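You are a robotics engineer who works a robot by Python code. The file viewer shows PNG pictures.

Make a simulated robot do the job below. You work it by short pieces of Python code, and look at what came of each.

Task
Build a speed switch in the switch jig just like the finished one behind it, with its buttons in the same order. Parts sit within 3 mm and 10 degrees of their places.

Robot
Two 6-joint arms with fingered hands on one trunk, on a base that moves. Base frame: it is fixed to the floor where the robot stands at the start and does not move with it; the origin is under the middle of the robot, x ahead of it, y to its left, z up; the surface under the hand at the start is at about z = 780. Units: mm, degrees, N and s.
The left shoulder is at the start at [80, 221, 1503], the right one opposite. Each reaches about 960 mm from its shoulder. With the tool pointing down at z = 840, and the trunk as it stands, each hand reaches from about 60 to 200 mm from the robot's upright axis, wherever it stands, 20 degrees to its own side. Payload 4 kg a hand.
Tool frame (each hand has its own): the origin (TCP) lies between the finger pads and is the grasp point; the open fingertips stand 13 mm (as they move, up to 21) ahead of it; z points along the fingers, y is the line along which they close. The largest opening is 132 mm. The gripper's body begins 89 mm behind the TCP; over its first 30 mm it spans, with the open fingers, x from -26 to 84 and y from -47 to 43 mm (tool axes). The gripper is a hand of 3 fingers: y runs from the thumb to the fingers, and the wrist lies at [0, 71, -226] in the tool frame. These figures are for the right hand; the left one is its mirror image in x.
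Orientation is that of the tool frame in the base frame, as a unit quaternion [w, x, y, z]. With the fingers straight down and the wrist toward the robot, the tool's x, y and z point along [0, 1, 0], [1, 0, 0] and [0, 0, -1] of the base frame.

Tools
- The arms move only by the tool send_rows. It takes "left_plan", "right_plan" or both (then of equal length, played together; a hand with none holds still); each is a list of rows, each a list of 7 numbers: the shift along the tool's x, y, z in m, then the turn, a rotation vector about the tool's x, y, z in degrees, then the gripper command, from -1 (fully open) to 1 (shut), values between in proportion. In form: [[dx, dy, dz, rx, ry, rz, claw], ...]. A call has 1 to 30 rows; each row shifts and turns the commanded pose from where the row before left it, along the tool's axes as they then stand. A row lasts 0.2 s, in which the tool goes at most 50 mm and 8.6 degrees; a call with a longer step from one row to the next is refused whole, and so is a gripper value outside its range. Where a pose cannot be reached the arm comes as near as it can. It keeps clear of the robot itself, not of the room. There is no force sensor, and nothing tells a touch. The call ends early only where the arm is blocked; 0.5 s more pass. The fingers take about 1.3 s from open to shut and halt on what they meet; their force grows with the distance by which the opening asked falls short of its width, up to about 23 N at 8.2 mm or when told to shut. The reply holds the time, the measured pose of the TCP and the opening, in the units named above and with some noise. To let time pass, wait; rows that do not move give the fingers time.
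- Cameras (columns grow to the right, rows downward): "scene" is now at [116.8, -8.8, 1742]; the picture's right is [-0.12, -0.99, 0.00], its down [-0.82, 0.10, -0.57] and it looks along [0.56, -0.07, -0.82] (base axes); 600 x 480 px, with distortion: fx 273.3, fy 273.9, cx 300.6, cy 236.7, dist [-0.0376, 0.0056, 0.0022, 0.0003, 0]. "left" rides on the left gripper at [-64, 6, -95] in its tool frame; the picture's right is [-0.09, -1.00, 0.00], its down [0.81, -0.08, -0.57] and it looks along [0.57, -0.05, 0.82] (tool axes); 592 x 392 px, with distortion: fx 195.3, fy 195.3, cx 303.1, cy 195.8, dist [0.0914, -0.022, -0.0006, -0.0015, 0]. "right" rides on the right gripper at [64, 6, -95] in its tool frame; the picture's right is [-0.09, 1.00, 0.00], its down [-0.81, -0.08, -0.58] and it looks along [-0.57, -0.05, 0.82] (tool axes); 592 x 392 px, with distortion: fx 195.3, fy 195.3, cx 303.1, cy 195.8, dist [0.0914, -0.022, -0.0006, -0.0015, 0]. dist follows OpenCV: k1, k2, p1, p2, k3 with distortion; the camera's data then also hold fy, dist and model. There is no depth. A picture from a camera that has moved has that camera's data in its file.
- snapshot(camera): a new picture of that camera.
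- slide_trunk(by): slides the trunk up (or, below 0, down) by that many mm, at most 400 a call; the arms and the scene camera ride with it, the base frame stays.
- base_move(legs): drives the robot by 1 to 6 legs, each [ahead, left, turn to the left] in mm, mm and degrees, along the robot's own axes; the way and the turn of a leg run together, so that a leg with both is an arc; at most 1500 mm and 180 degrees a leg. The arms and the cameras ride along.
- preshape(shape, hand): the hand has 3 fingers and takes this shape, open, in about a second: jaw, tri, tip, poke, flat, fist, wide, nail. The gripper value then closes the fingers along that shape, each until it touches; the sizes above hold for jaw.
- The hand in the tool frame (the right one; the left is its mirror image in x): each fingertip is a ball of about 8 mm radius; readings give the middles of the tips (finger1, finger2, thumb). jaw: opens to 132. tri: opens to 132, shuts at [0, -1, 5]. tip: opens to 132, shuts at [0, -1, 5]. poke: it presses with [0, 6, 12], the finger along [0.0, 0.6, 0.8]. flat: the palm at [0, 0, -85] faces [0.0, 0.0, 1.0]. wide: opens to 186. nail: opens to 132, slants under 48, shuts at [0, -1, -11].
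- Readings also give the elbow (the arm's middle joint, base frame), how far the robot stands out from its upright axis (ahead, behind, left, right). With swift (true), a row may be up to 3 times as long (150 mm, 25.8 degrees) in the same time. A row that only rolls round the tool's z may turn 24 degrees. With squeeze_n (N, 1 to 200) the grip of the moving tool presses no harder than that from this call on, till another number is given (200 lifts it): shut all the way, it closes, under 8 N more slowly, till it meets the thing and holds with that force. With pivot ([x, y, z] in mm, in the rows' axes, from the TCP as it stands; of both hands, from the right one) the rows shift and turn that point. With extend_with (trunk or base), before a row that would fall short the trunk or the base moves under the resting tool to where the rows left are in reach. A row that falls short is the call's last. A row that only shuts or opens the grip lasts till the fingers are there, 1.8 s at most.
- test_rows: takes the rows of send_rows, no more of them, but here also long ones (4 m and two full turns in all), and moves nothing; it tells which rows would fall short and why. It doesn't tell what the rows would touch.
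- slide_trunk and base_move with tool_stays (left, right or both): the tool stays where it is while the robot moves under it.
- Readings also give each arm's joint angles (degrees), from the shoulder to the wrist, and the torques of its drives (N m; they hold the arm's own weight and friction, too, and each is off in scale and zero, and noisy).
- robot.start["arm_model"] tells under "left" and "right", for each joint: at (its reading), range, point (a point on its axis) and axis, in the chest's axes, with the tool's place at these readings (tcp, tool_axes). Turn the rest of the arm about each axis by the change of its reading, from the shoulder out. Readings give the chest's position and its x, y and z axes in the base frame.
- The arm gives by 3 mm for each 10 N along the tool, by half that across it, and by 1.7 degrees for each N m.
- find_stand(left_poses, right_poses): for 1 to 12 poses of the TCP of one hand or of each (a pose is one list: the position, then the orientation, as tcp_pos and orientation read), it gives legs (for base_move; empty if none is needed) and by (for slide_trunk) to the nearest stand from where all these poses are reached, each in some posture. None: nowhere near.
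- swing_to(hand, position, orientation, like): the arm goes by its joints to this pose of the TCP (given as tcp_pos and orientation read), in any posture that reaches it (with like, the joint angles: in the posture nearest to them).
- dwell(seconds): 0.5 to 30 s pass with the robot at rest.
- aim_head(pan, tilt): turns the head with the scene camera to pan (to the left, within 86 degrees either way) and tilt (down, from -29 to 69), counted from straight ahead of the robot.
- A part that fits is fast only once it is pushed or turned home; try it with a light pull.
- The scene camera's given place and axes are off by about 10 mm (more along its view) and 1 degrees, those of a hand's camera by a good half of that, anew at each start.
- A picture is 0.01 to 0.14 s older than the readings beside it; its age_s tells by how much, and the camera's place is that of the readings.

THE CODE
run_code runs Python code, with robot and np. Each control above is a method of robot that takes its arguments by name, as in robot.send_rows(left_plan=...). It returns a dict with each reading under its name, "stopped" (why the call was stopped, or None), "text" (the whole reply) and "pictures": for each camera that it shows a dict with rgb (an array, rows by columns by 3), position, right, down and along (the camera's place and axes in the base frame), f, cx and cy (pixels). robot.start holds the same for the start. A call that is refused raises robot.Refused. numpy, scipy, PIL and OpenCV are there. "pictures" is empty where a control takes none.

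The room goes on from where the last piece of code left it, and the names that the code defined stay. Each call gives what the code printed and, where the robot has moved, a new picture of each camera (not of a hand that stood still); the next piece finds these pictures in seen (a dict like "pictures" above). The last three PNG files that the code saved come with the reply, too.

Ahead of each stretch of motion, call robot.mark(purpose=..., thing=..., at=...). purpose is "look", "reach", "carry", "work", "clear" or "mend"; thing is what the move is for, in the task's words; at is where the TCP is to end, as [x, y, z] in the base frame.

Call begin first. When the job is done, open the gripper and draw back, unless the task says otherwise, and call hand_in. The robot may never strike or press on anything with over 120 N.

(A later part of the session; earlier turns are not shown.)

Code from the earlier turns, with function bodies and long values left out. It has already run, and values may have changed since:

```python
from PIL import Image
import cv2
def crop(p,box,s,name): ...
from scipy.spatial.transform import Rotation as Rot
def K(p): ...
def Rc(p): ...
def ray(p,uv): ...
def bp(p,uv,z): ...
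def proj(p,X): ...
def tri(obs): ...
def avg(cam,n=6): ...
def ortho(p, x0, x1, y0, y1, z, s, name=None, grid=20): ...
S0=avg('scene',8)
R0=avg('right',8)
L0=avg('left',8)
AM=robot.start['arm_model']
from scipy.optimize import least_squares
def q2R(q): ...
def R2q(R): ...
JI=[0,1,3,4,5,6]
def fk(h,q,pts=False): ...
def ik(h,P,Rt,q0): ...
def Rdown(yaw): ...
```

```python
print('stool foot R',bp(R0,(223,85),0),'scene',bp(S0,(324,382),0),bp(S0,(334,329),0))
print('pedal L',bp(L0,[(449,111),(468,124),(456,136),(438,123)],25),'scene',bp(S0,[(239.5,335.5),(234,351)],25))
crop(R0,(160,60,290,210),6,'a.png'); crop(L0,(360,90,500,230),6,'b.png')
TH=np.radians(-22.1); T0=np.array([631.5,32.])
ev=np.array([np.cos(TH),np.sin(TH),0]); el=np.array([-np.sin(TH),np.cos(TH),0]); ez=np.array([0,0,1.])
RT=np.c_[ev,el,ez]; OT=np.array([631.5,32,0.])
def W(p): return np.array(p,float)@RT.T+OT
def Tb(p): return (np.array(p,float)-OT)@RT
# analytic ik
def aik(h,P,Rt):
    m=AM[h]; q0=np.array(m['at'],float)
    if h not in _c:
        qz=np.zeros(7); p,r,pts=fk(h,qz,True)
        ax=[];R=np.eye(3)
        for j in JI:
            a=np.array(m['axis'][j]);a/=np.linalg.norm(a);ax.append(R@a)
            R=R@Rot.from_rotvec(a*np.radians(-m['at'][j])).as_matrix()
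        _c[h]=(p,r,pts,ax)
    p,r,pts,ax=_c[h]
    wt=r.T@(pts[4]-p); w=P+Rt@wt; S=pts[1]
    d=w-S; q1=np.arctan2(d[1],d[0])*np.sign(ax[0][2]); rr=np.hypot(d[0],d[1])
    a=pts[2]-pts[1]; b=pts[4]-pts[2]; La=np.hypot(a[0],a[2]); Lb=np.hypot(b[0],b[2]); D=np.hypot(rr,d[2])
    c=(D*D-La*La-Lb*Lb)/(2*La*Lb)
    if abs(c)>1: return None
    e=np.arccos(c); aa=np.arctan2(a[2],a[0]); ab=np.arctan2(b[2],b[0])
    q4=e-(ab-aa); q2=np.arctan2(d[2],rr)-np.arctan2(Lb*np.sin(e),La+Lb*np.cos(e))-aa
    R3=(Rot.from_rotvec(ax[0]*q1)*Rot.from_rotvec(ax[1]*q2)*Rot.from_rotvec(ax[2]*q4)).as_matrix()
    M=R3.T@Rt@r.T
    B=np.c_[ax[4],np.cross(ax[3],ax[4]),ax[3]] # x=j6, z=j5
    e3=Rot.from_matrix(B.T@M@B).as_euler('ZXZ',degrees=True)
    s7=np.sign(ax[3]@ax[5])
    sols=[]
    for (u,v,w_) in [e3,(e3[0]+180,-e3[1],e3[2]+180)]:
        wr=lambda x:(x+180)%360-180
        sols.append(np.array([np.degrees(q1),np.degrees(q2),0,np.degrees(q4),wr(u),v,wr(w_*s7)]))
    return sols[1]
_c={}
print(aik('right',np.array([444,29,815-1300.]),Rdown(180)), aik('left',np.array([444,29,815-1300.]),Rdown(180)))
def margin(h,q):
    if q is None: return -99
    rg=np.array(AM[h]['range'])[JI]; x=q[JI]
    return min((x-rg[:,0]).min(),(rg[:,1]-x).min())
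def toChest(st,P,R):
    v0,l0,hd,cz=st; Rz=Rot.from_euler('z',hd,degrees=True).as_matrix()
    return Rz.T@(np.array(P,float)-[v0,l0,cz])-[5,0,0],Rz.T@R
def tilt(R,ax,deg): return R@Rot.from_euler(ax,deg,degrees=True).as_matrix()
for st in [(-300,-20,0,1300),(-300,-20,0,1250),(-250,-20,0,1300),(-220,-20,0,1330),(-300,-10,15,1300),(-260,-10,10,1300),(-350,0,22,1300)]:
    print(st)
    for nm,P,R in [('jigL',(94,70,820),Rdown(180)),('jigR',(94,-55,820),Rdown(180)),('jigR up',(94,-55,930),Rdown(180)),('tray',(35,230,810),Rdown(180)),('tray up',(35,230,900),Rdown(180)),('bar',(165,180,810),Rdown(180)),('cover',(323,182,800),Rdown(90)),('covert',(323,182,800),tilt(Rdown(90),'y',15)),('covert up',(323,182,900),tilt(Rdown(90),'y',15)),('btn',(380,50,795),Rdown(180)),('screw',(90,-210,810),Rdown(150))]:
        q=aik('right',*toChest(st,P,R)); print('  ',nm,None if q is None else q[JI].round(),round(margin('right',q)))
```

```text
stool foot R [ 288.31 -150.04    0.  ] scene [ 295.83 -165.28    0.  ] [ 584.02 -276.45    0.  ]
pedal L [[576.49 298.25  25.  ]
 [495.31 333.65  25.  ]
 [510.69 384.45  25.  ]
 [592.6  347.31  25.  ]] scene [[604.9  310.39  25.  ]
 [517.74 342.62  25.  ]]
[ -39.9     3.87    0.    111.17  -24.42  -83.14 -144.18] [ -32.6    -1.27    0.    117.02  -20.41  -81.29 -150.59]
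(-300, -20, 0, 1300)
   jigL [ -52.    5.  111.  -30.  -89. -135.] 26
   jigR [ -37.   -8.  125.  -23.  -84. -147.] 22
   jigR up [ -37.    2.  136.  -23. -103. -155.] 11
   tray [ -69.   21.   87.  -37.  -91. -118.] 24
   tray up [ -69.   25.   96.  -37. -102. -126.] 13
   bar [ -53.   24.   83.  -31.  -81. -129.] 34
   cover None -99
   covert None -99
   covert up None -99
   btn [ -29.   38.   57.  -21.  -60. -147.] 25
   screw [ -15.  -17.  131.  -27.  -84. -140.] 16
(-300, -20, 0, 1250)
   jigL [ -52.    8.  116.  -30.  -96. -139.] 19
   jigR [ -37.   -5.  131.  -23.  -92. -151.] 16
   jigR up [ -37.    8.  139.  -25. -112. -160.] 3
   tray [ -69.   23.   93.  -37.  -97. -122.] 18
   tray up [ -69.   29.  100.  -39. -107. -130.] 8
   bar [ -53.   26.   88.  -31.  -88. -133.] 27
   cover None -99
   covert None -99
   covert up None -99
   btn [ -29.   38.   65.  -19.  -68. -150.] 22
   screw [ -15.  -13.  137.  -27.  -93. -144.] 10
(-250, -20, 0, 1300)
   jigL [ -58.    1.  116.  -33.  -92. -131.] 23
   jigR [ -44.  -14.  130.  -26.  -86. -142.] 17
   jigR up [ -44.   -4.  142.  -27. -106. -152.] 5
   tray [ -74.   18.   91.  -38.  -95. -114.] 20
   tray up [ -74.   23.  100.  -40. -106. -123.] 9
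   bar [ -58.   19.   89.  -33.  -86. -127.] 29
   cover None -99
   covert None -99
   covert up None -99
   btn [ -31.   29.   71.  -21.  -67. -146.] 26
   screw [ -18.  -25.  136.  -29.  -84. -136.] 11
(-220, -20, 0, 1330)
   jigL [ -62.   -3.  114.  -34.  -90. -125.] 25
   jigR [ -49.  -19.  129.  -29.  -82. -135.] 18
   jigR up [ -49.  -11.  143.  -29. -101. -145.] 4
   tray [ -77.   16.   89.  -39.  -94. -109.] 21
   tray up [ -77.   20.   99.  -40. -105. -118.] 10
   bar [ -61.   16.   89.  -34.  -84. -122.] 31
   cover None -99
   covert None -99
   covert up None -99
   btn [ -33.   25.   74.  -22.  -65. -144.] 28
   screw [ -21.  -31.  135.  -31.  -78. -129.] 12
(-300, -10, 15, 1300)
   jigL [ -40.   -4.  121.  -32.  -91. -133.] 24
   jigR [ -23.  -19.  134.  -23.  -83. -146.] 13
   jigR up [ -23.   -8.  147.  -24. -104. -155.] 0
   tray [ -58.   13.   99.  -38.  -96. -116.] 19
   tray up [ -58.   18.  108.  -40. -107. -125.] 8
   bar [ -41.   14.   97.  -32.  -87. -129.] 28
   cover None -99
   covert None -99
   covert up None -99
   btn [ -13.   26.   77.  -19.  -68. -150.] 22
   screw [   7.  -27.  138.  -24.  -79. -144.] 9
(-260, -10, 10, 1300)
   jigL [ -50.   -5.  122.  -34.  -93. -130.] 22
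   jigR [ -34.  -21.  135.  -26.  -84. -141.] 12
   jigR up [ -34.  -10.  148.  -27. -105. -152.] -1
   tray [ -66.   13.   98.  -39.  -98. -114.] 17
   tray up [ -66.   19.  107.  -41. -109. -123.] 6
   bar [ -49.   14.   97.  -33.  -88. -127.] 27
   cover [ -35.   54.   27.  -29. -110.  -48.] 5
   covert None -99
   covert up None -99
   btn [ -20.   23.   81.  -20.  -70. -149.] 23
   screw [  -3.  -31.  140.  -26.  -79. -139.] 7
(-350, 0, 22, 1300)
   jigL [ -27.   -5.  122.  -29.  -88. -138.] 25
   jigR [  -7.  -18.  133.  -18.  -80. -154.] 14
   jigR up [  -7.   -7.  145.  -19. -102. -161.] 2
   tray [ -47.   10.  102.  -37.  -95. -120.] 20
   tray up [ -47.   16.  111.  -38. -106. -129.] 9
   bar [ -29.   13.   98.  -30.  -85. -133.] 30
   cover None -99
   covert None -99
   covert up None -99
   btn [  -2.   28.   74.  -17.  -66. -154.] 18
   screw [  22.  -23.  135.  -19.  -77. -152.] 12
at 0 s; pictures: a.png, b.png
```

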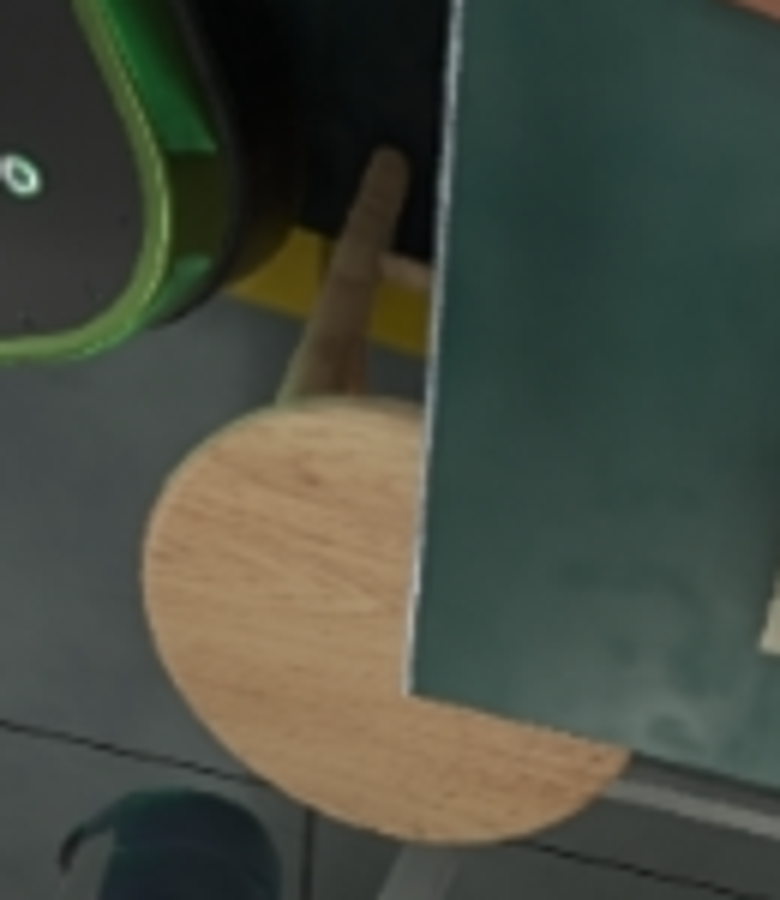

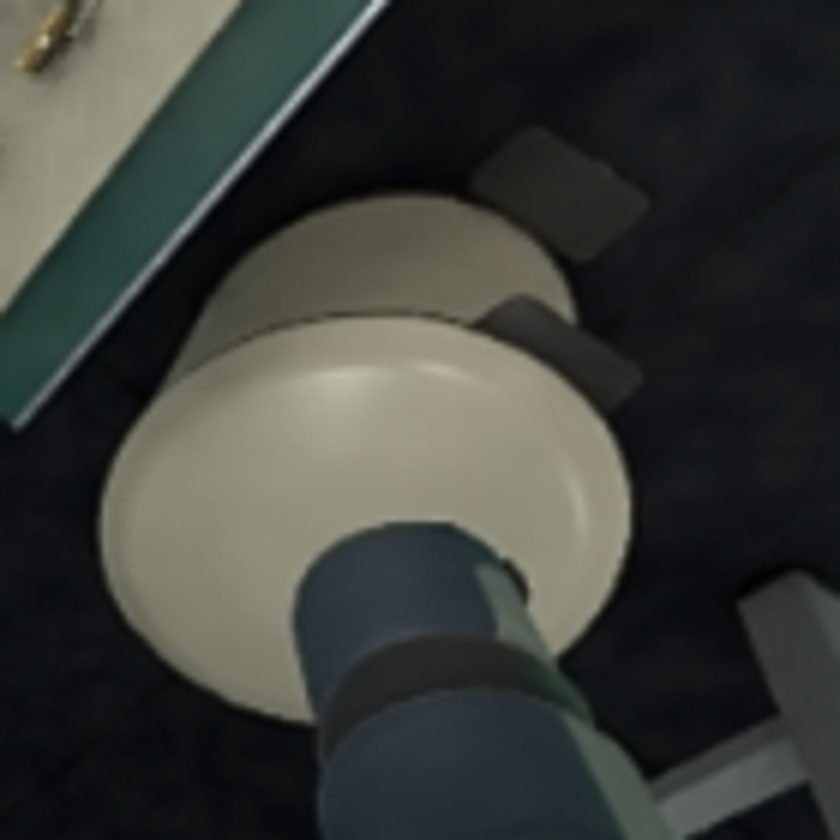

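```python
print('base bottom',bp(R0,[(210,100),(209,70)],15),'bumper',bp(R0,[(199,92),(196,70)],100),'top',bp(R0,[(188,95),(184,70),(165,120)],217))
print('top scene',bp(S0,[(300,387),(246,435),(354,435)],217))
obs=[]
def seg(a,b,r):
    for t in np.linspace(0,1,8): obs.append((np.array(a)*(1-t)+np.array(b)*t,r))
obs.append((np.array([290,-165.]),18)); seg((290,-190),(570,-295),15); seg((290,-190),(175,-445),18)
seg((585,302),(500,336),5); seg((500,336),(515,388),5); obs.append((np.array([605,478.]),120)); obs.append((np.array([300,570.]),25)); obs.append((np.array([810,230.]),25)); obs.append((np.array([630,-220.]),25))
OP=np.array([o[0] for o in obs]); OR=np.array([o[1] for o in obs])
def clear(x,y,hd):
    a=np.radians(hd); d=OP-[x,y]; px=d@[np.cos(a),np.sin(a)]; py=d@[-np.sin(a),np.cos(a)]
    qx=np.abs(px+10)-(280-100); qy=np.abs(py)-(250-100)
    return (np.hypot(np.maximum(qx,0),np.maximum(qy,0))+np.minimum(np.maximum(qx,qy),0)-100-OR).min()
print('now',clear(0,0,0))
need=[('jigL',(94,70,820),[Rdown(180)]),('jigR',(94,-55,820),[Rdown(180)]),('jigR up',(94,-55,900),[Rdown(180)]),('tray',(35,230,810),[Rdown(180)]),('tray up',(35,230,880),[Rdown(180)]),('bar',(165,180,810),[Rdown(180)]),('btn',(375,50,795),[Rdown(180),Rdown(200)]),('btn2',(360,-130,795),[Rdown(180),Rdown(200),Rdown(160)]),('screw',(90,-210,810),[Rdown(150),Rdown(130)]),('cover',(300,170,805),[Rdown(90),tilt(Rdown(90),'y',-15)])]
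res=[]
for hd in [0,10,22,32,42,52]:
  for v0 in range(-540,-330,20):
    for l0 in range(-100,80,20):
        w=W((v0,l0,0)); c=clear(w[0],w[1],hd-22.1)
        if c<35: continue
        ms=[max(margin('right',aik('right',*toChest((v0,l0,hd,cz),P,R))) for R in Rs for cz in (1200,1300,1380)) for nm,P,Rs in need]
        res.append((min(ms[:-1]),ms[-1],v0,l0,hd,c,ms))
res.sort(key=lambda r:-min(r[0],r[1]+5)-r[0]*.01)
for r in res[:15]: print(np.round(r[:6]),np.round(r[6]))
res.sort(key=lambda r:-r[0])
for r in res[:8]: print(np.round(r[:6]),np.round(r[6]))
def pose(P,R): return [float(x) for x in W(P)]+[float(x) for x in R2q(RT@R)]
print(robot.find_stand(right_poses=[pose(P,Rs[0]) for nm,P,Rs in need])['text'])
print(robot.find_stand(right_poses=[pose(P,Rs[0]) for nm,P,Rs in need[:-1]])['text'])
```

```text
base bottom [[ 209.91 -205.21   15.  ]
 [ 252.22  -89.48   15.  ]] bumper [[ 212.12 -160.78  100.  ]
 [ 233.51  -84.11  100.  ]] top [[ 221.46 -156.36  217.  ]
 [ 243.68  -78.99  217.  ]
 [  88.75 -239.07  217.  ]]
top scene [[ 265.42  -24.2   217.  ]
 [  98.31  243.91  217.  ]
 [  41.21 -246.85  217.  ]]
now 2.933866224478251
[  19.   13. -420.  -60.   32.   36.] [39. 24. 19. 35. 25. 45. 28. 30. 31. 13.]
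[  19.   11. -460.  -80.   32.   43.] [38. 23. 19. 39. 29. 46. 25. 34. 33. 11.]
[  16.   19. -420.  -60.   42.   37.] [37. 20. 16. 32. 23. 43. 22. 25. 28. 19.]
[  16.   15. -460.  -80.   42.   49.] [36. 20. 16. 36. 27. 43. 27. 29. 33. 15.]
[  17.   10. -440.  -80.   42.   36.] [38. 22. 17. 34. 25. 44. 26. 28. 31. 10.]
[  15.   14. -480.  -60.   32.   71.] [34. 19. 15. 40. 30. 43. 24. 33. 35. 14.]
[  15.   15. -440.  -40.   32.   42.] [35. 19. 15. 36. 27. 43. 26. 28. 34. 15.]
[  14.    8. -440.  -60.   42.   51.] [36. 18. 14. 34. 25. 42. 23. 25. 31.  8.]
[  13.    9. -500.  -80.   42.   76.] [33. 17. 13. 39. 30. 42. 21. 31. 36.  9.]
[  13.   13. -480. -100.   52.   49.] [34. 17. 13. 36. 27. 41. 24. 27. 34. 13.]
[  13.   12. -460.  -60.   42.   64.] [34. 16. 13. 36. 26. 41. 24. 26. 33. 12.]
[  12.   17. -420.  -40.   42.   44.] [35. 16. 12. 32. 23. 42. 20. 22. 28. 17.]
[  12.    9. -480.  -40.   32.   76.] [32. 16. 12. 39. 30. 41. 21. 31. 37.  9.]
[  17.    6. -480. -100.   42.   48.] [37. 21. 17. 38. 29. 45. 23. 32. 34.  6.]
[  11.   17. -500. -100.   52.   65.] [32. 15. 11. 38. 28. 40. 18. 28. 37. 17.]
[  20.  -99. -480. -100.   32.   37.] [ 39.  24.  20.  41.  32.  48.  22.  35.  36. -99.]
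[  19.   13. -420.  -60.   32.   36.] [39. 24. 19. 35. 25. 45. 28. 30. 31. 13.]
[  19.   11. -460.  -80.   32.   43.] [38. 23. 19. 39. 29. 46. 25. 34. 33. 11.]
[  18.  -99. -500. -100.   32.   48.] [ 37.  23.  18.  43.  34.  47.  23.  32.  35. -99.]
[  18.  -99. -460.  -60.   22.   46.] [ 37.  22.  18.  42.  32.  47.  21.  31.  34. -99.]
[  17.    2. -440.  -60.   32.   50.] [37. 22. 17. 36. 27. 45. 27. 31. 34.  2.]
[  17.  -99. -480.  -80.   32.   54.] [ 36.  22.  17.  40.  31.  46.  22.  36.  33. -99.]
[  17.   10. -440.  -80.   42.   36.] [38. 22. 17. 34. 25. 44. 26. 28. 31. 10.]
legs: None
by: None
legs: [[225.0, 150.0, 0.0]]
by: -300.0
at 0 s; pictures: scene
```

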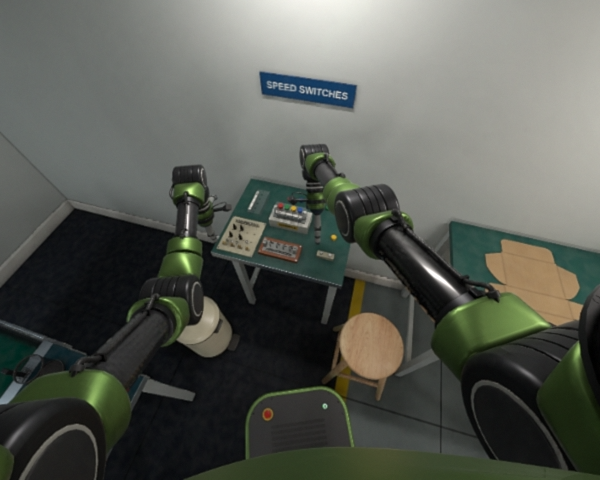

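```python
path=[(20*t,125*t,0) for t in np.linspace(0,1,6)]+[(20+181*t,125+17*t,13*t) for t in np.linspace(0,1,8)]
print([round(clear(*p)) for p in path])
LOG=[]  # (name, camera picture, tcp pose)
def st(r,h='right'):
    global cur
    cur=r
    P=Tb(r[h+'_tcp_pos']); R=RT.T@q2R(r[h+'_orientation'])
    print('t',r['time'],'stop',r['stopped'],'T',P.round(1),'rot',Rot.from_matrix(R@Rdown(180).T).as_rotvec(degrees=True).round(1),'w',r[h+'_grip_width'],'q',np.array(r[h+'_joint angles'])[JI],'chest',r['chest position'][2])
def look(name,cam='right',n=6):
    p=avg(cam,n); p['tcp']=np.array(cur[cam+'_tcp_pos']) if cam!='scene' else None; p['quat']=np.array(cur[cam+'_orientation']) if cam!='scene' else None
    V[name]=p; return p
V={}
cur=robot.start
for nm,p,c in [('R0',R0,'right'),('L0',L0,'left')]:
    p['tcp']=np.array(cur[c+'_tcp_pos']);p['quat']=np.array(cur[c+'_orientation']);V[nm]=p
robot.mark(purpose='reach',thing='parts tray and switch jig',at=[692,-2,995])
r=robot.base_move(legs=[[20,125,0]]); st(r); print(r['robot x, y, heading'])
p=look('R1'); S1=avg('scene')
crop(p,(220,0,592,240),3.5,'a.png')
ortho(S1,-100,1000,-700,900,0,0.6,'b.png',100)
```

```text
[3, 5, 11, 23, 37, 54, 54, 45, 43, 47, 51, 53, 53, 51]
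t 1.8 stop None T [ 67.   -6.  996.1] rot [  -0.3   -0.4 -157.9] w 132.1 q [  -8.2   60.2   14.6    5.7 -114.5    8.7] chest 1501.8
[17.8, 122.9, -0.3]
at 2 s; pictures: scene, right, left, a.png, b.png
```

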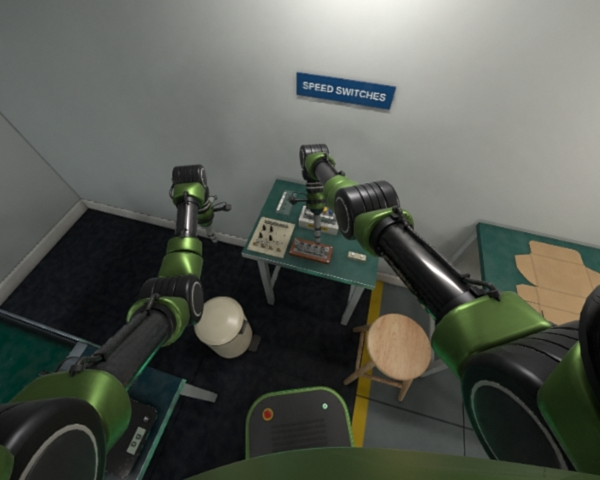

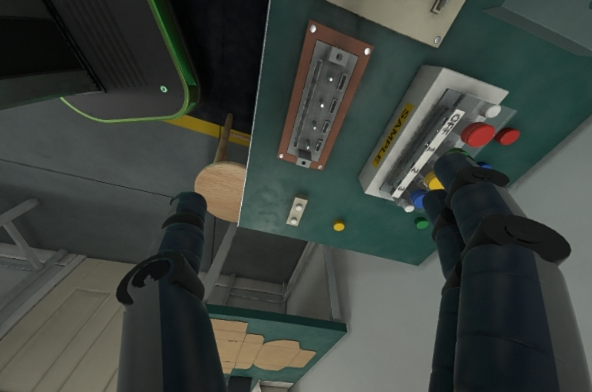

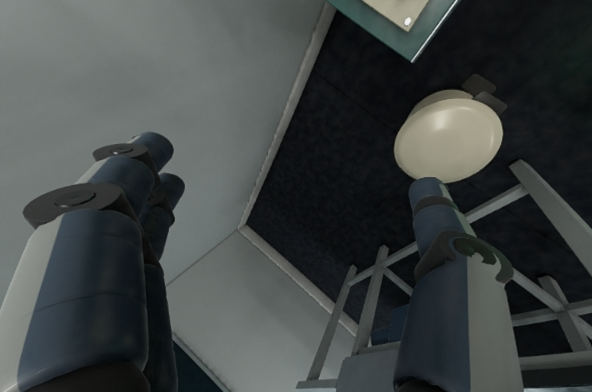

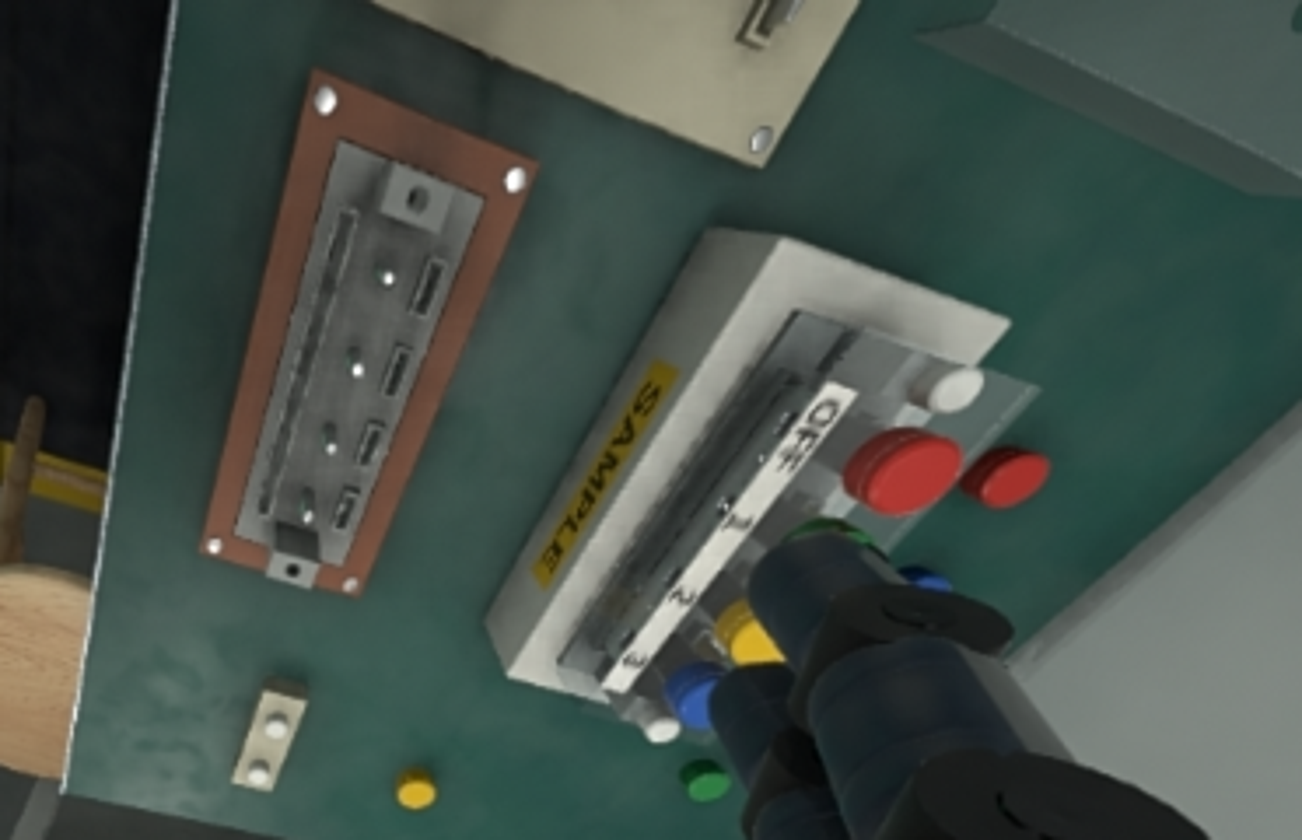

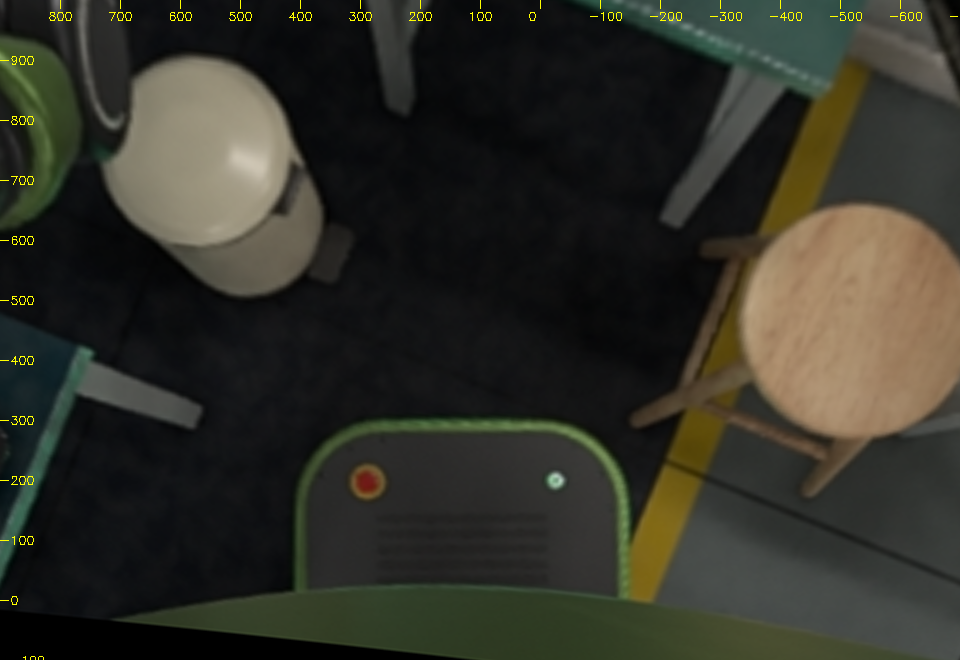

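```python
robot.mark(purpose='reach',thing='parts tray and switch jig',at=[884,169,995])
r=robot.base_move(legs=[[184,0,13.3]]); st(r); print(r['robot x, y, heading'],r['chest position'],r['chest axes'])
p=look('R2'); S2=avg('scene')
crop(p,(0,0,592,300),2.4,'a.png')
```

```text
t 4.6 stop None T [179.3 225.4 995.8] rot [  -0.2   -0.  -145. ] w 132.1 q [  -8.2   60.2   14.7    5.7 -114.5    8.7] chest 1502.0
[200.7, 147.4, 12.9] [204.4, 145.7, 1502.0] [[0.9745, 0.2244, -0.0033], [-0.2244, 0.9745, -0.0002], [0.0032, 0.0009, 1.0]]
at 5 s; pictures: scene, right, left, a.png
```

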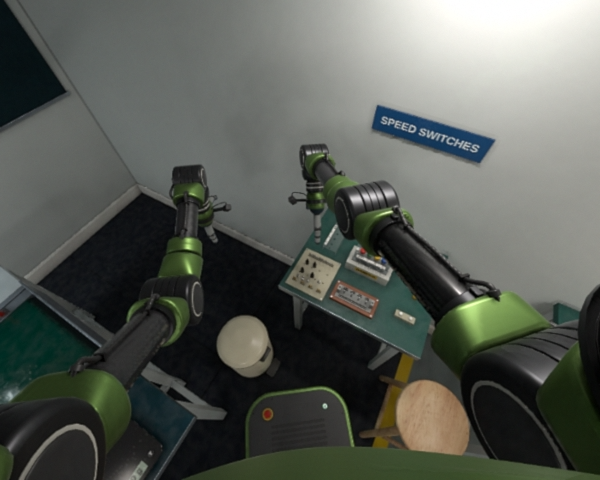

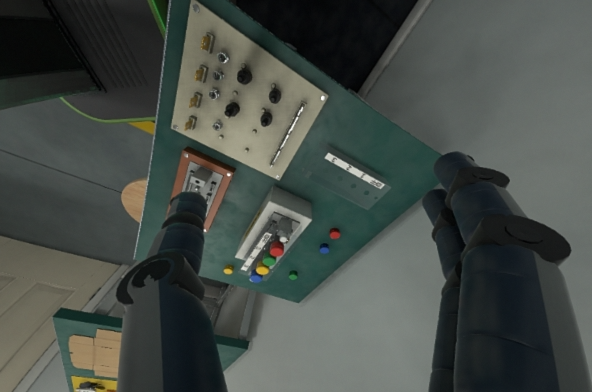

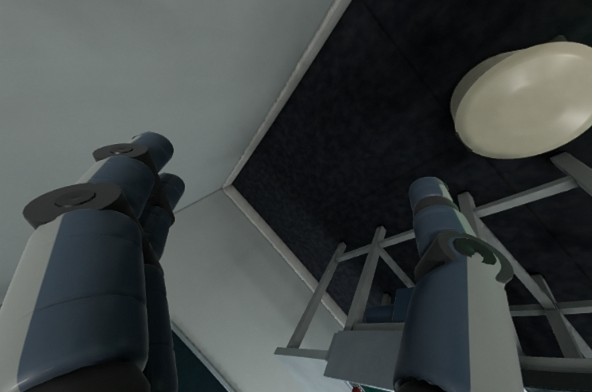

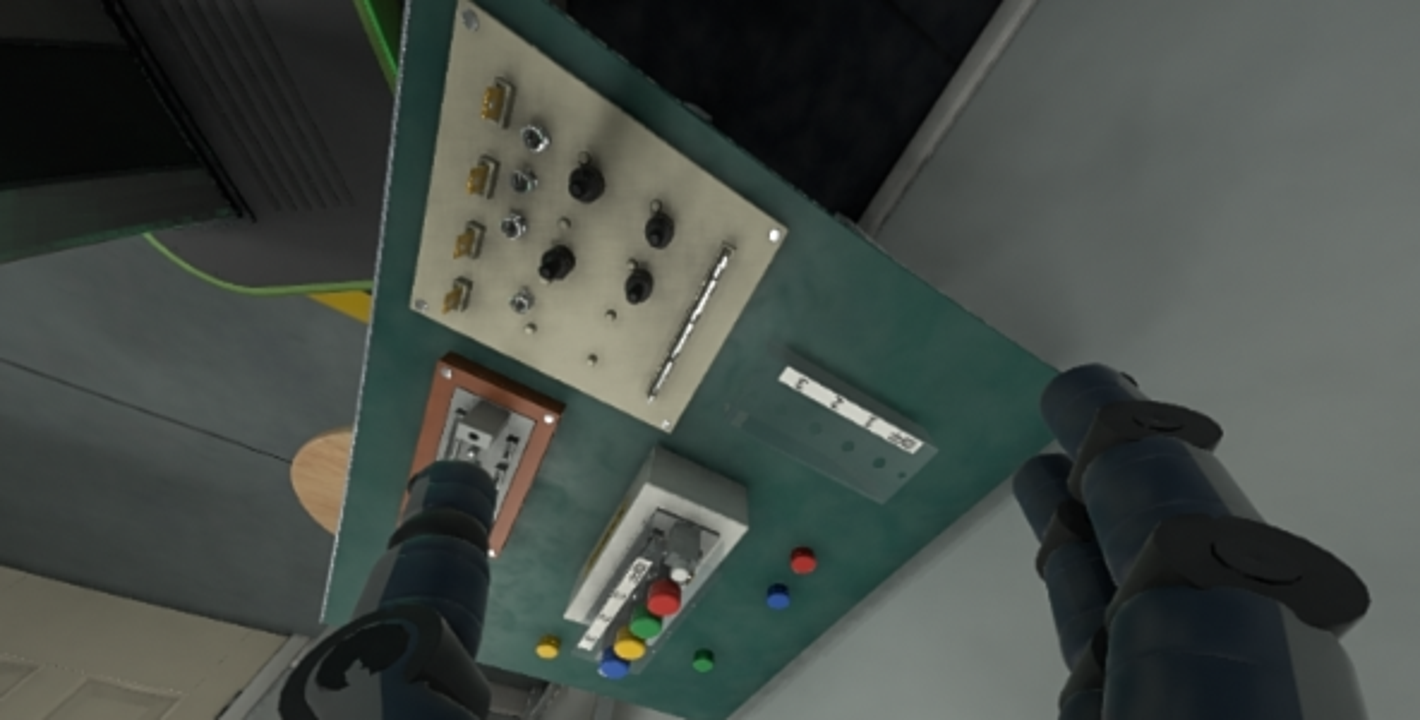

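```python
def c2(u,v,x0,y0,s): return (x0+(u+.5)/s-.5,y0+(v+.5)/s-.5)
a=lambda u,v:c2(u,v,220,0,3.5); b=lambda u,v:c2(u,v,0,0,2.4)
def T3(obs):
    X,e=tri([(V[n],uv) for n,uv in obs]); return Tb(X).round(1),np.round(e,1).tolist()
print('jig screw FR',T3([('R0',a(208,182)),('R1',a(213,546))]))
print('jig screw BR',T3([('R0',a(392,255)),('R1',a(350,585))]))
print('jig screw BL',T3([('R2',b(548,419)),('R1',a(514,179))]))
print('jig screw FL',T3([('R2',b(447,372)),('R1',a(325,100))]))
print('post R',T3([('R0',a(317,168)),('R1',a(292,570))]))
print('post L',T3([('R2',b(473,436)),('R1',a(418,199))]))
print('peg4',T3([('R0',a(341,74)),('R1',a(307,516))]))
print('ped FR top',T3([('R0',a(606,369)),('R1',a(509,676))]))
print('ped FL top',T3([('R2',b(648,481)),('R1',a(783,237))]))
print('ped BL top',T3([('R2',b(747,526)),('R1',a(1011,322))]))
print('red top',T3([('R2',b(665,603)),('R1',a(912,472))]))
print('screw L top',T3([('R2',b(681,575)),('R1',a(959,388))]))
print('screw R top',T3([('R0',a(851,363)),('R1',a(663,729))]))
print('yellow',T3([('R0',a(460,606)),('R1',a(417,793)),('R2',b(547,649))]))
print('red',T3([('R1',a(1015,479)),('R2',b(804,563))]))
print('blue',T3([('R0',a(1150,268)),('R2',b(779,599))]))
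print('green',T3([('R1',a(708,782)),('R2',b(704,663))]))
print('scr1',T3([('R0',a(288,497)),('R1',a(275,729))]));print('scr2',T3([('R0',a(266,572)),('R1',a(257,775))]))
print('tray BR screw',T3([('R2',b(666,424)),('R1',a(760,140))]))
CH=np.array(cur['chest position']); CA=np.array(cur['chest axes'])
def qof(P,R,cz=None,h='right'):
    c=np.array(cur['chest position'],float); 
    if cz: c[2]=cz
    A=np.array(cur['chest axes'])
    return aik(h,A@(W(P)-c),A@RT@R)
for P,R in [((130,10,900),Rdown(90)),((130,10,900),tilt(Rdown(90),'y',-20)),((130,10,900),tilt(Rdown(90),'y',20)),((130,30,880),tilt(Rdown(110),'y',-20)),((130,10,880),tilt(Rdown(100),'y',-30)),((130,10,880),tilt(Rdown(90),'y',-30))]:
    q=qof(P,R,1342); print(R[:,2],q[JI].round(),margin('right',q))
```

```text
jig screw FR (array([ 50.1, -76.9, 801.7]), [[-0.9, -0.1], [0.6, 0.0]])
jig screw BR (array([115.6, -77.4, 801.4]), [[-0.8, -0.1], [0.5, 0.1]])
jig screw BL (array([116.5,  76.3, 798.5]), [[0.3, 0.3], [-0.4, -0.5]])
jig screw FL (array([ 50.6,  76.8, 796.7]), [[0.2, 0.2], [-0.2, -0.2]])
post R (array([ 83. , -63.7, 832.3]), [[-0.6, -0.1], [0.4, 0.0]])
post L (array([ 83.6,  62.1, 829. ]), [[0.5, 0.4], [-0.6, -0.6]])
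peg4 (array([ 83.2, -42.7, 825. ]), [[-0.9, -0.1], [0.6, 0.1]])
ped FR top (array([193.2, -86.3, 831.3]), [[-0.8, -0.1], [0.5, 0.1]])
ped FL top (array([193.7,  83.4, 828.6]), [[0.5, 0.8], [-1.0, -1.1]])
ped BL top (array([274.4,  82.7, 831. ]), [[0.7, 1.3], [-1.9, -1.6]])
red top (array([234.4,  40.1, 885.6]), [[0.4, 0.8], [-1.1, -1.0]])
screw L top (array([234.8,  61.3, 878.2]), [[0.4, 0.9], [-1.2, -1.0]])
screw R top (array([232.4, -65.1, 880.3]), [[-0.9, -0.2], [0.6, 0.2]])
yellow (array([ 202.1, -201.3,  788.2]), [[-1.1, -0.4], [-0.2, -0.9], [0.6, 1.2]])
red (array([359.8,  41.6, 792.7]), [[-1.4, -1.2], [0.5, 1.0]])
blue (array([368.9, -11.3, 792.3]), [[-3.2, -1.5], [0.9, 1.4]])
green (array([ 356.4, -143.2,  787.9]), [[-0.7, -0.8], [0.3, 0.8]])
scr1 (array([ 104.8, -167.6,  805.2]), [[-0.5, -0.1], [0.3, 0.0]])
scr2 (array([ 105.1, -204.9,  802.3]), [[-0.6, -0.1], [0.5, 0.0]])
tray BR screw (array([191. , 107.5, 788.2]), [[0.5, 0.7], [-0.8, -1.0]])
[ 0.  0. -1.] [  -1.   18.  101.  -46. -134.  -83.] -18.99847496191296
[ 0.34 -0.   -0.94] [  -7.    8.  111.  -52. -124.  -69.] -9.056501653330585
[-0.34  0.   -0.94] [   4.   26.   85.  -42. -141.  -92.] -26.098727554752458
[ 0.32  0.12 -0.94] [  -8.    4.  113.  -47. -109.  -79.] 5.526018577109838
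[ 0.49  0.09 -0.87] [ -10.   -0.  115.  -52. -109.  -65.] 6.200406605060934
[ 0.5  -0.   -0.87] [ -11.    3.  111.  -54. -117.  -58.] -1.597952587016323
at 5 s; pictures: none, as the robot has not moved
```

```python
Pv=(150,15,900); Rv=tilt(Rdown(100),'y',-40)
q=qof(Pv,Rv,1342); print(q[JI].round(),margin('right',q), 'cam',np.array(Pv)+Rv@[64,6,-95])
ps=pose((Pv[0],Pv[1],Pv[2]+160),Rv)
robot.mark(purpose='look',thing='finished speed switch',at=ps[:3])
r=robot.swing_to(hand='right',position=ps[:3],orientation=ps[3:],like=[float(x) for x in q]); st(r)
look('R3')
robot.mark(purpose='look',thing='finished speed switch',at=[float(x) for x in W(Pv)])
r=robot.slide_trunk(by=-160); st(r); print(r['left_tcp_pos'])
p=look('R4')
Image.fromarray(np.rot90(p['rgb'],2)).resize((1184,784),Image.BICUBIC).save('a.png')
```

```text
[ -11.   -2.  116.  -56. -103.  -58.] 12.194400724774837 cam [ 40.54   1.79 931.64]
t 8.8 stop None T [ 150.4   15.3 1059.2] rot [ 33.2 -27.8 -76.6] w 132.1 q [ -10.9   -2.5  117.1  -56.1 -103.   -58.4] chest 1501.3
t 11.2 stop None T [150.5  15.9 900.9] rot [ 33.2 -27.8 -76.6] w 132.1 q [ -10.9   -2.4  117.1  -56.1 -103.1  -58.5] chest 1342.4
[859.4, 522.4, 839.3]
at 11 s; pictures: scene, right, left, a.png
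```

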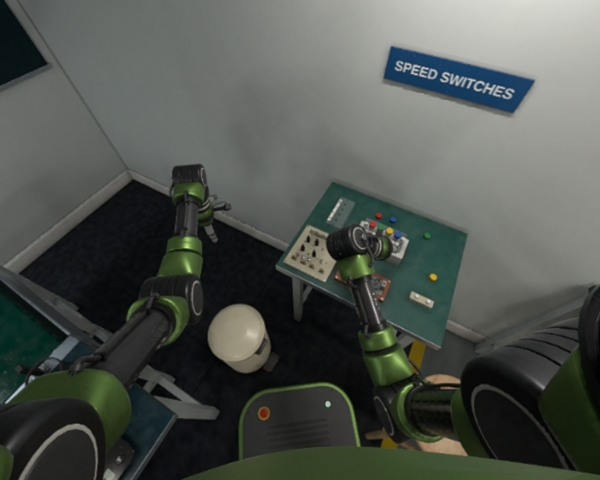

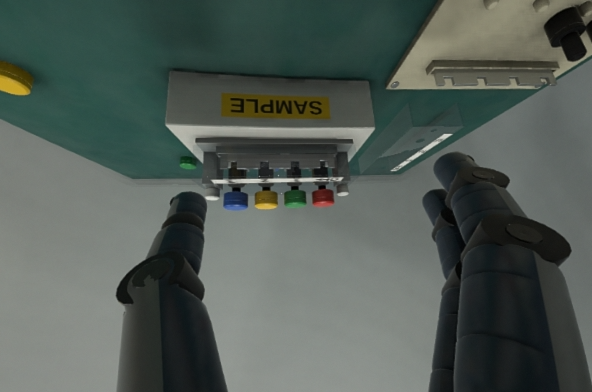

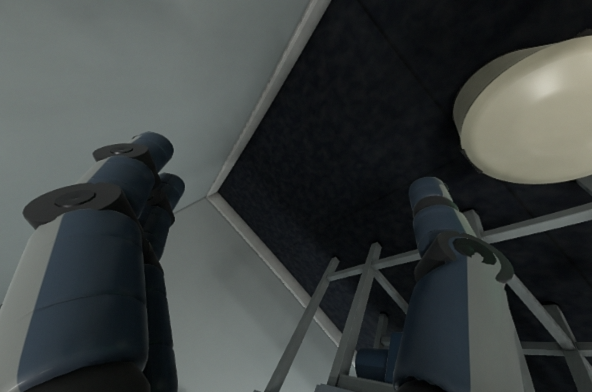

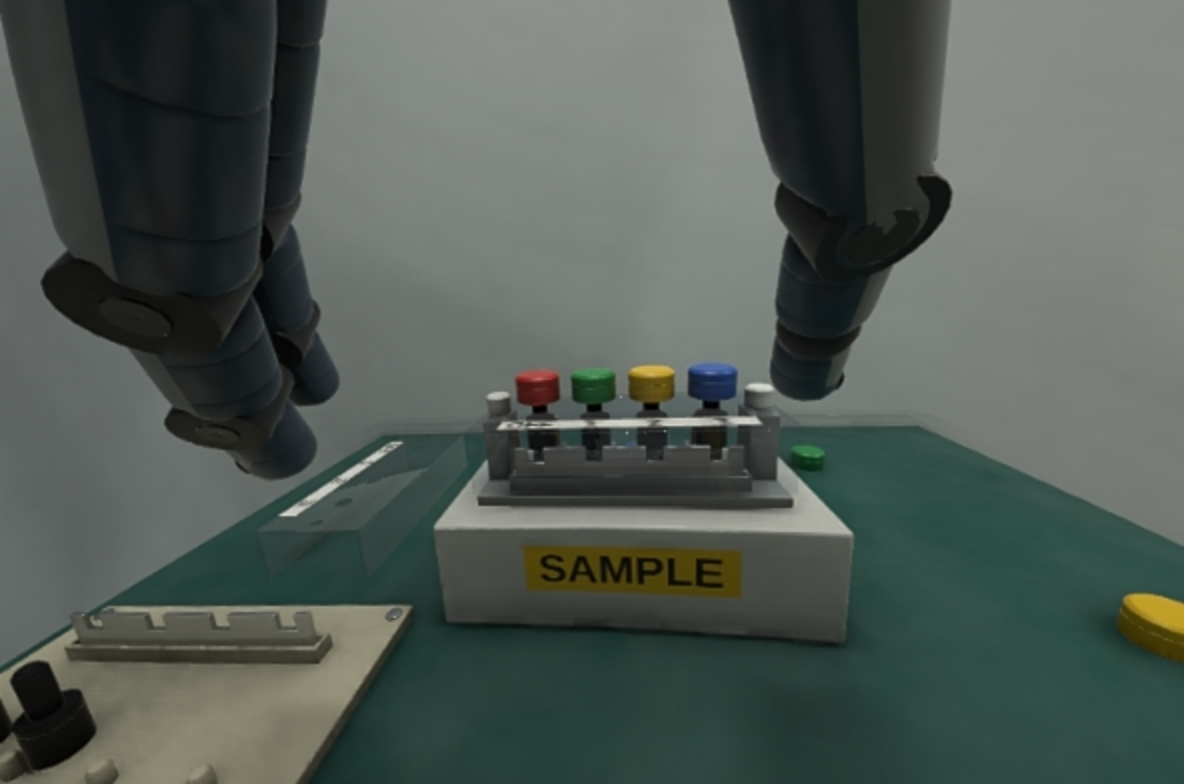

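```python
p=look('R4',n=24)
def crop180(p,box,s,name,g=1.0):
    im=Image.fromarray(p['rgb']).crop(box).rotate(180)
    im=im.resize((int(im.width*s),int(im.height*s)),Image.LANCZOS)
    a=(255*(np.array(im)/255.)**g).astype(np.uint8)
    Image.fromarray(a).save(name)
crop180(p,(185,130,365,220),8,'a.png',.75)
crop180(p,(340,0,592,180),5.5,'b.png',.75)
crop180(V['R3'],(60,0,592,230),2.7,'c.png',.8)
```

```text
at 11 s; pictures: a.png, b.png, c.png
```

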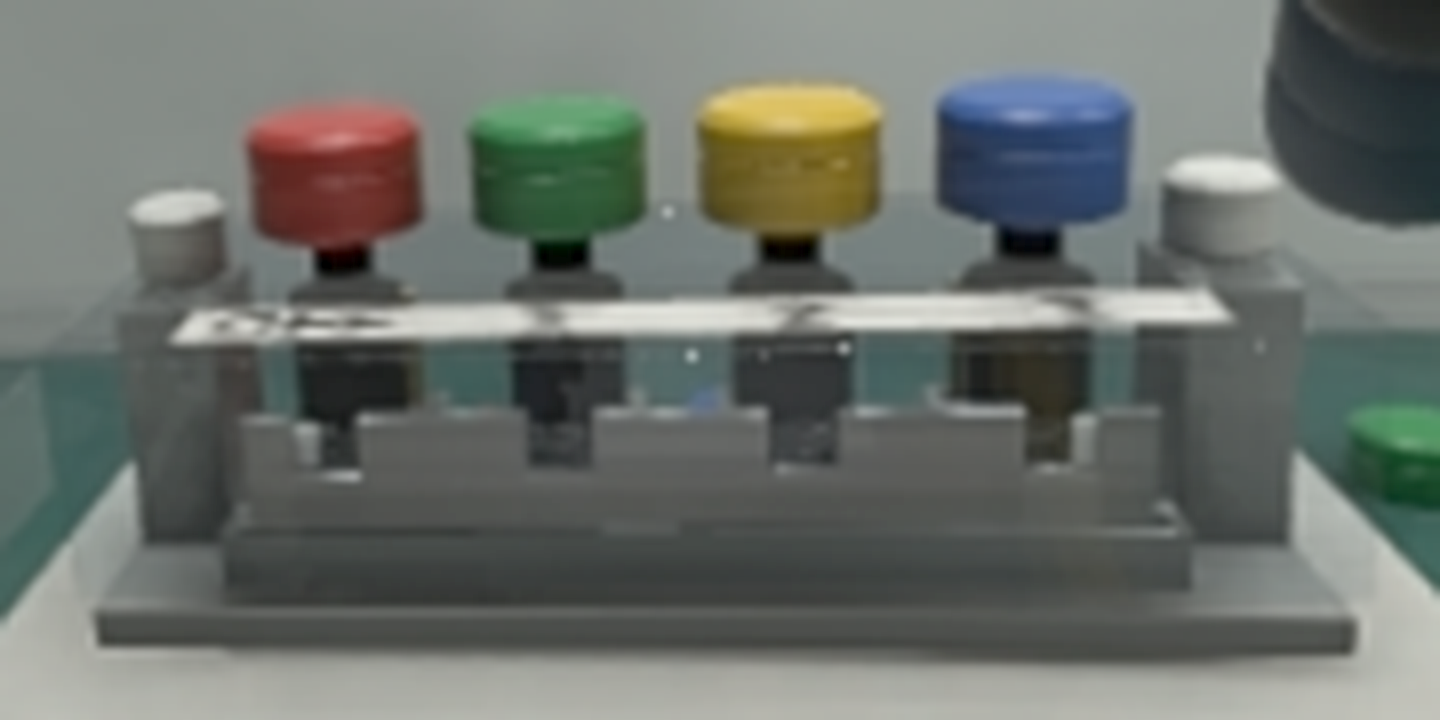

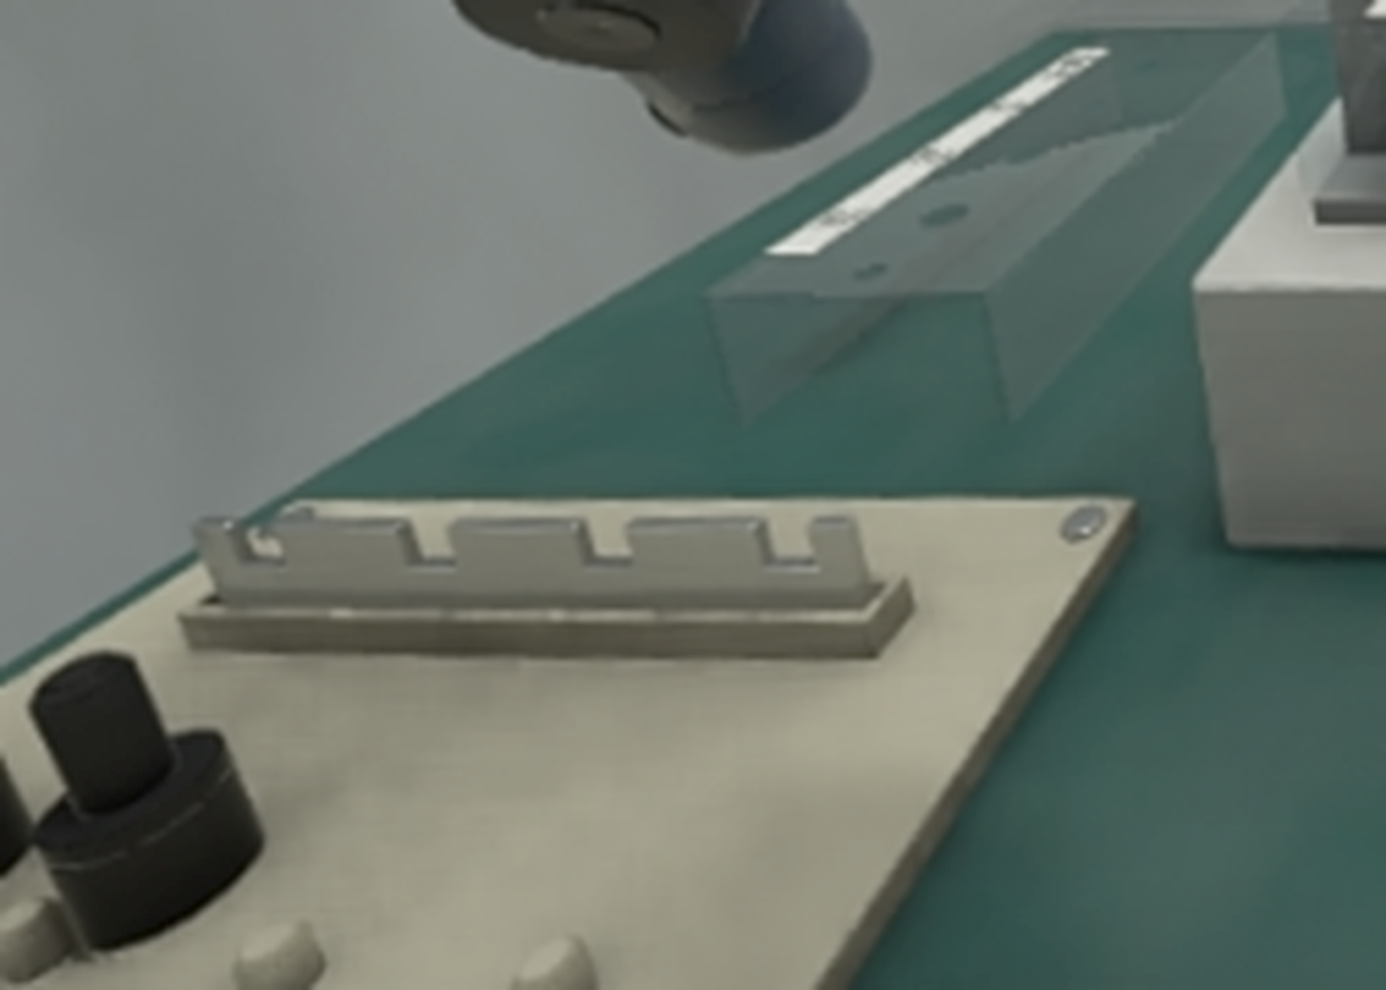

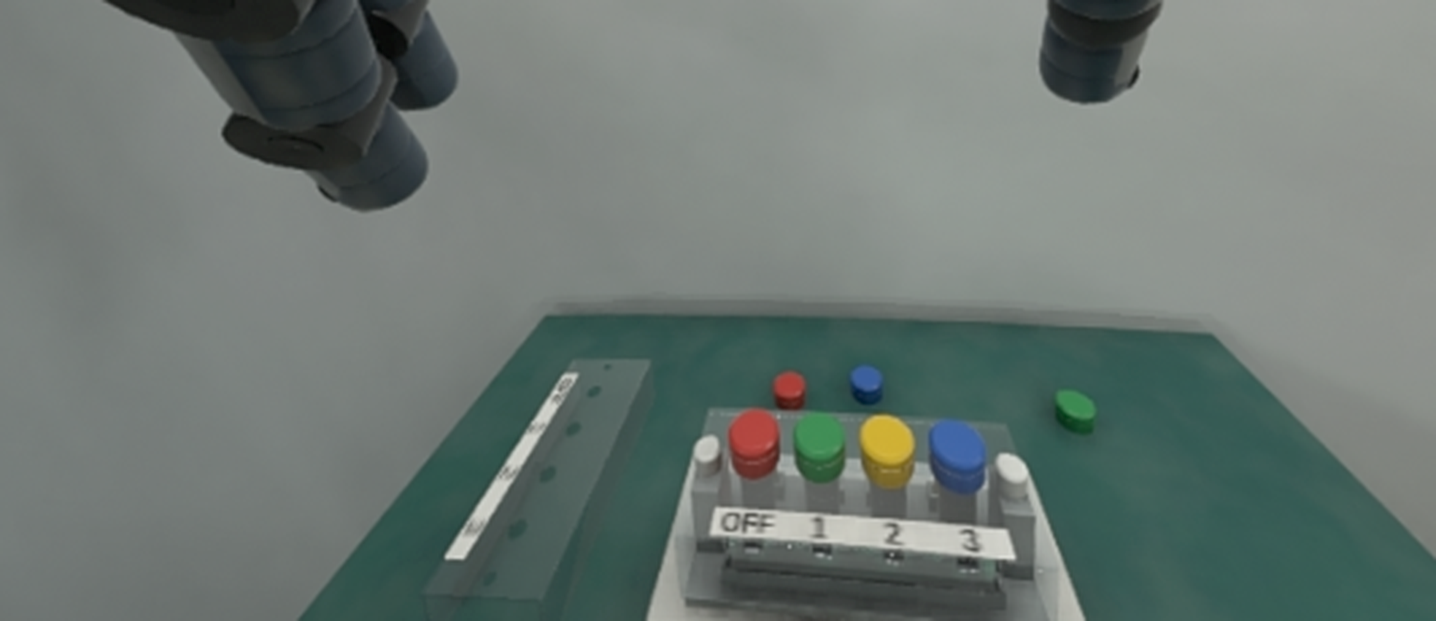

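```python
for n in ['R0','R1','R2','R3','R4']:
    p=V[n]; R=q2R(p['quat']); print(n,R.T@(p['position']-p['tcp']),(Rc(p)@R).round(4).tolist())
from scipy.spatial.transform import Slerp
CMD={'P':Tb(cur['right_tcp_pos']),'R':RT.T@q2R(cur['right_orientation']),'g':-1.0}
def gw(w): return float(np.clip(1-2*w/132.,-1,1))
def mkrows(wps,start=None):
    # wps: (P,R,g,step_mm[,step_deg]); straight pieces, eased at the ends of the call
    s=start or CMD; P,R,g=s['P'].copy(),s['R'].copy(),s['g']; rows=[]; path=[]
    for w in wps:
        P1=P if w[0] is None else np.array(w[0],float); R1=R if w[1] is None else w[1]; g1=g if w[2] is None else w[2]
        sm=w[3] if len(w)>3 else 30; sd=w[4] if len(w)>4 else 8
        rv=Rot.from_matrix(R.T@R1).as_rotvec()
        n=int(max(1,np.ceil(np.linalg.norm(P1-P)/sm-1e-6),np.ceil(np.degrees(np.linalg.norm(rv))/sd-1e-6)))
        Pa,Ra,ga=P,R,g
        for i in range(1,n+1):
            t=i/n; Pn=Pa+(P1-Pa)*t; Rn=Ra@Rot.from_rotvec(rv*t).as_matrix(); gn=ga+(g1-ga)*t
            rows.append([float(x) for x in np.r_[R.T@(Pn-P)/1000,Rot.from_matrix(R.T@Rn).as_rotvec(degrees=True),gn]])
            path.append((Pn,Rn)); P,R,g=Pn,Rn,gn
    return rows,path,{'P':P,'R':R,'g':g}
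def check(wps):
    rows,path,e=mkrows(wps); qs=[qof(P,R) for P,R in path]
    ms=[round(margin('right',q)) for q in qs]; print(len(rows),'margins',ms); return qs
def go(wps,**kw):
    rows,path,e=mkrows(wps); qs=[qof(P,R) for P,R in path]
    m=min(margin('right',q) for q in qs); assert m>1.5,('margin',m)
    assert len(rows)<=30,len(rows)
    r=robot.send_rows(right_plan=rows,**kw); CMD.update(e); st(r)
    if r['stopped']: print(r['text'])
    return r
D=Rdown(180)
wp=[((110,0,905),tilt(Rdown(145),'y',-15),None,30),((83,-25,890),D,None,30)]
qs=check(wp); print(qs[-1])
print(robot.test_rows(right_plan=mkrows(wp)[0])['text'])
```

```text
R0 [ 64.9   5.  -93.6] [[-0.0919, 0.9958, 0.0], [-0.8145, -0.0752, -0.5753], [-0.5727, -0.0529, 0.818]]
R1 [ 63.5    4.7  -94.09] [[-0.0921, 0.9958, 0.0006], [-0.8149, -0.075, -0.5745], [-0.572, -0.0535, 0.8185]]
R2 [ 63.76   3.68 -93.29] [[-0.0919, 0.9957, 0.0026], [-0.8138, -0.0737, -0.5765], [-0.5739, -0.055, 0.8171]]
R3 [ 64.62   5.89 -96.39] [[-0.0928, 0.9958, 0.0012], [-0.8152, -0.0752, -0.5743], [-0.5717, -0.0542, 0.8187]]
R4 [ 64.32   5.46 -94.69] [[-0.0937, 0.9956, -0.001], [-0.8149, -0.0771, -0.5746], [-0.572, -0.053, 0.8186]]
12 margins [15, 17, 19, 20, 21, 21, 21, 21, 20, 20, 20, 19]
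[   2.1    -5.29    0.    127.39  -20.5   -87.2  -152.54]
every row is in reach
right fingertips at the last pose, as now bent (base frame): [[625.0, -6.0, 884.0], [634.0, 16.0, 884.0], [768.0, -51.0, 885.0]]
at 11 s; pictures: scene
```

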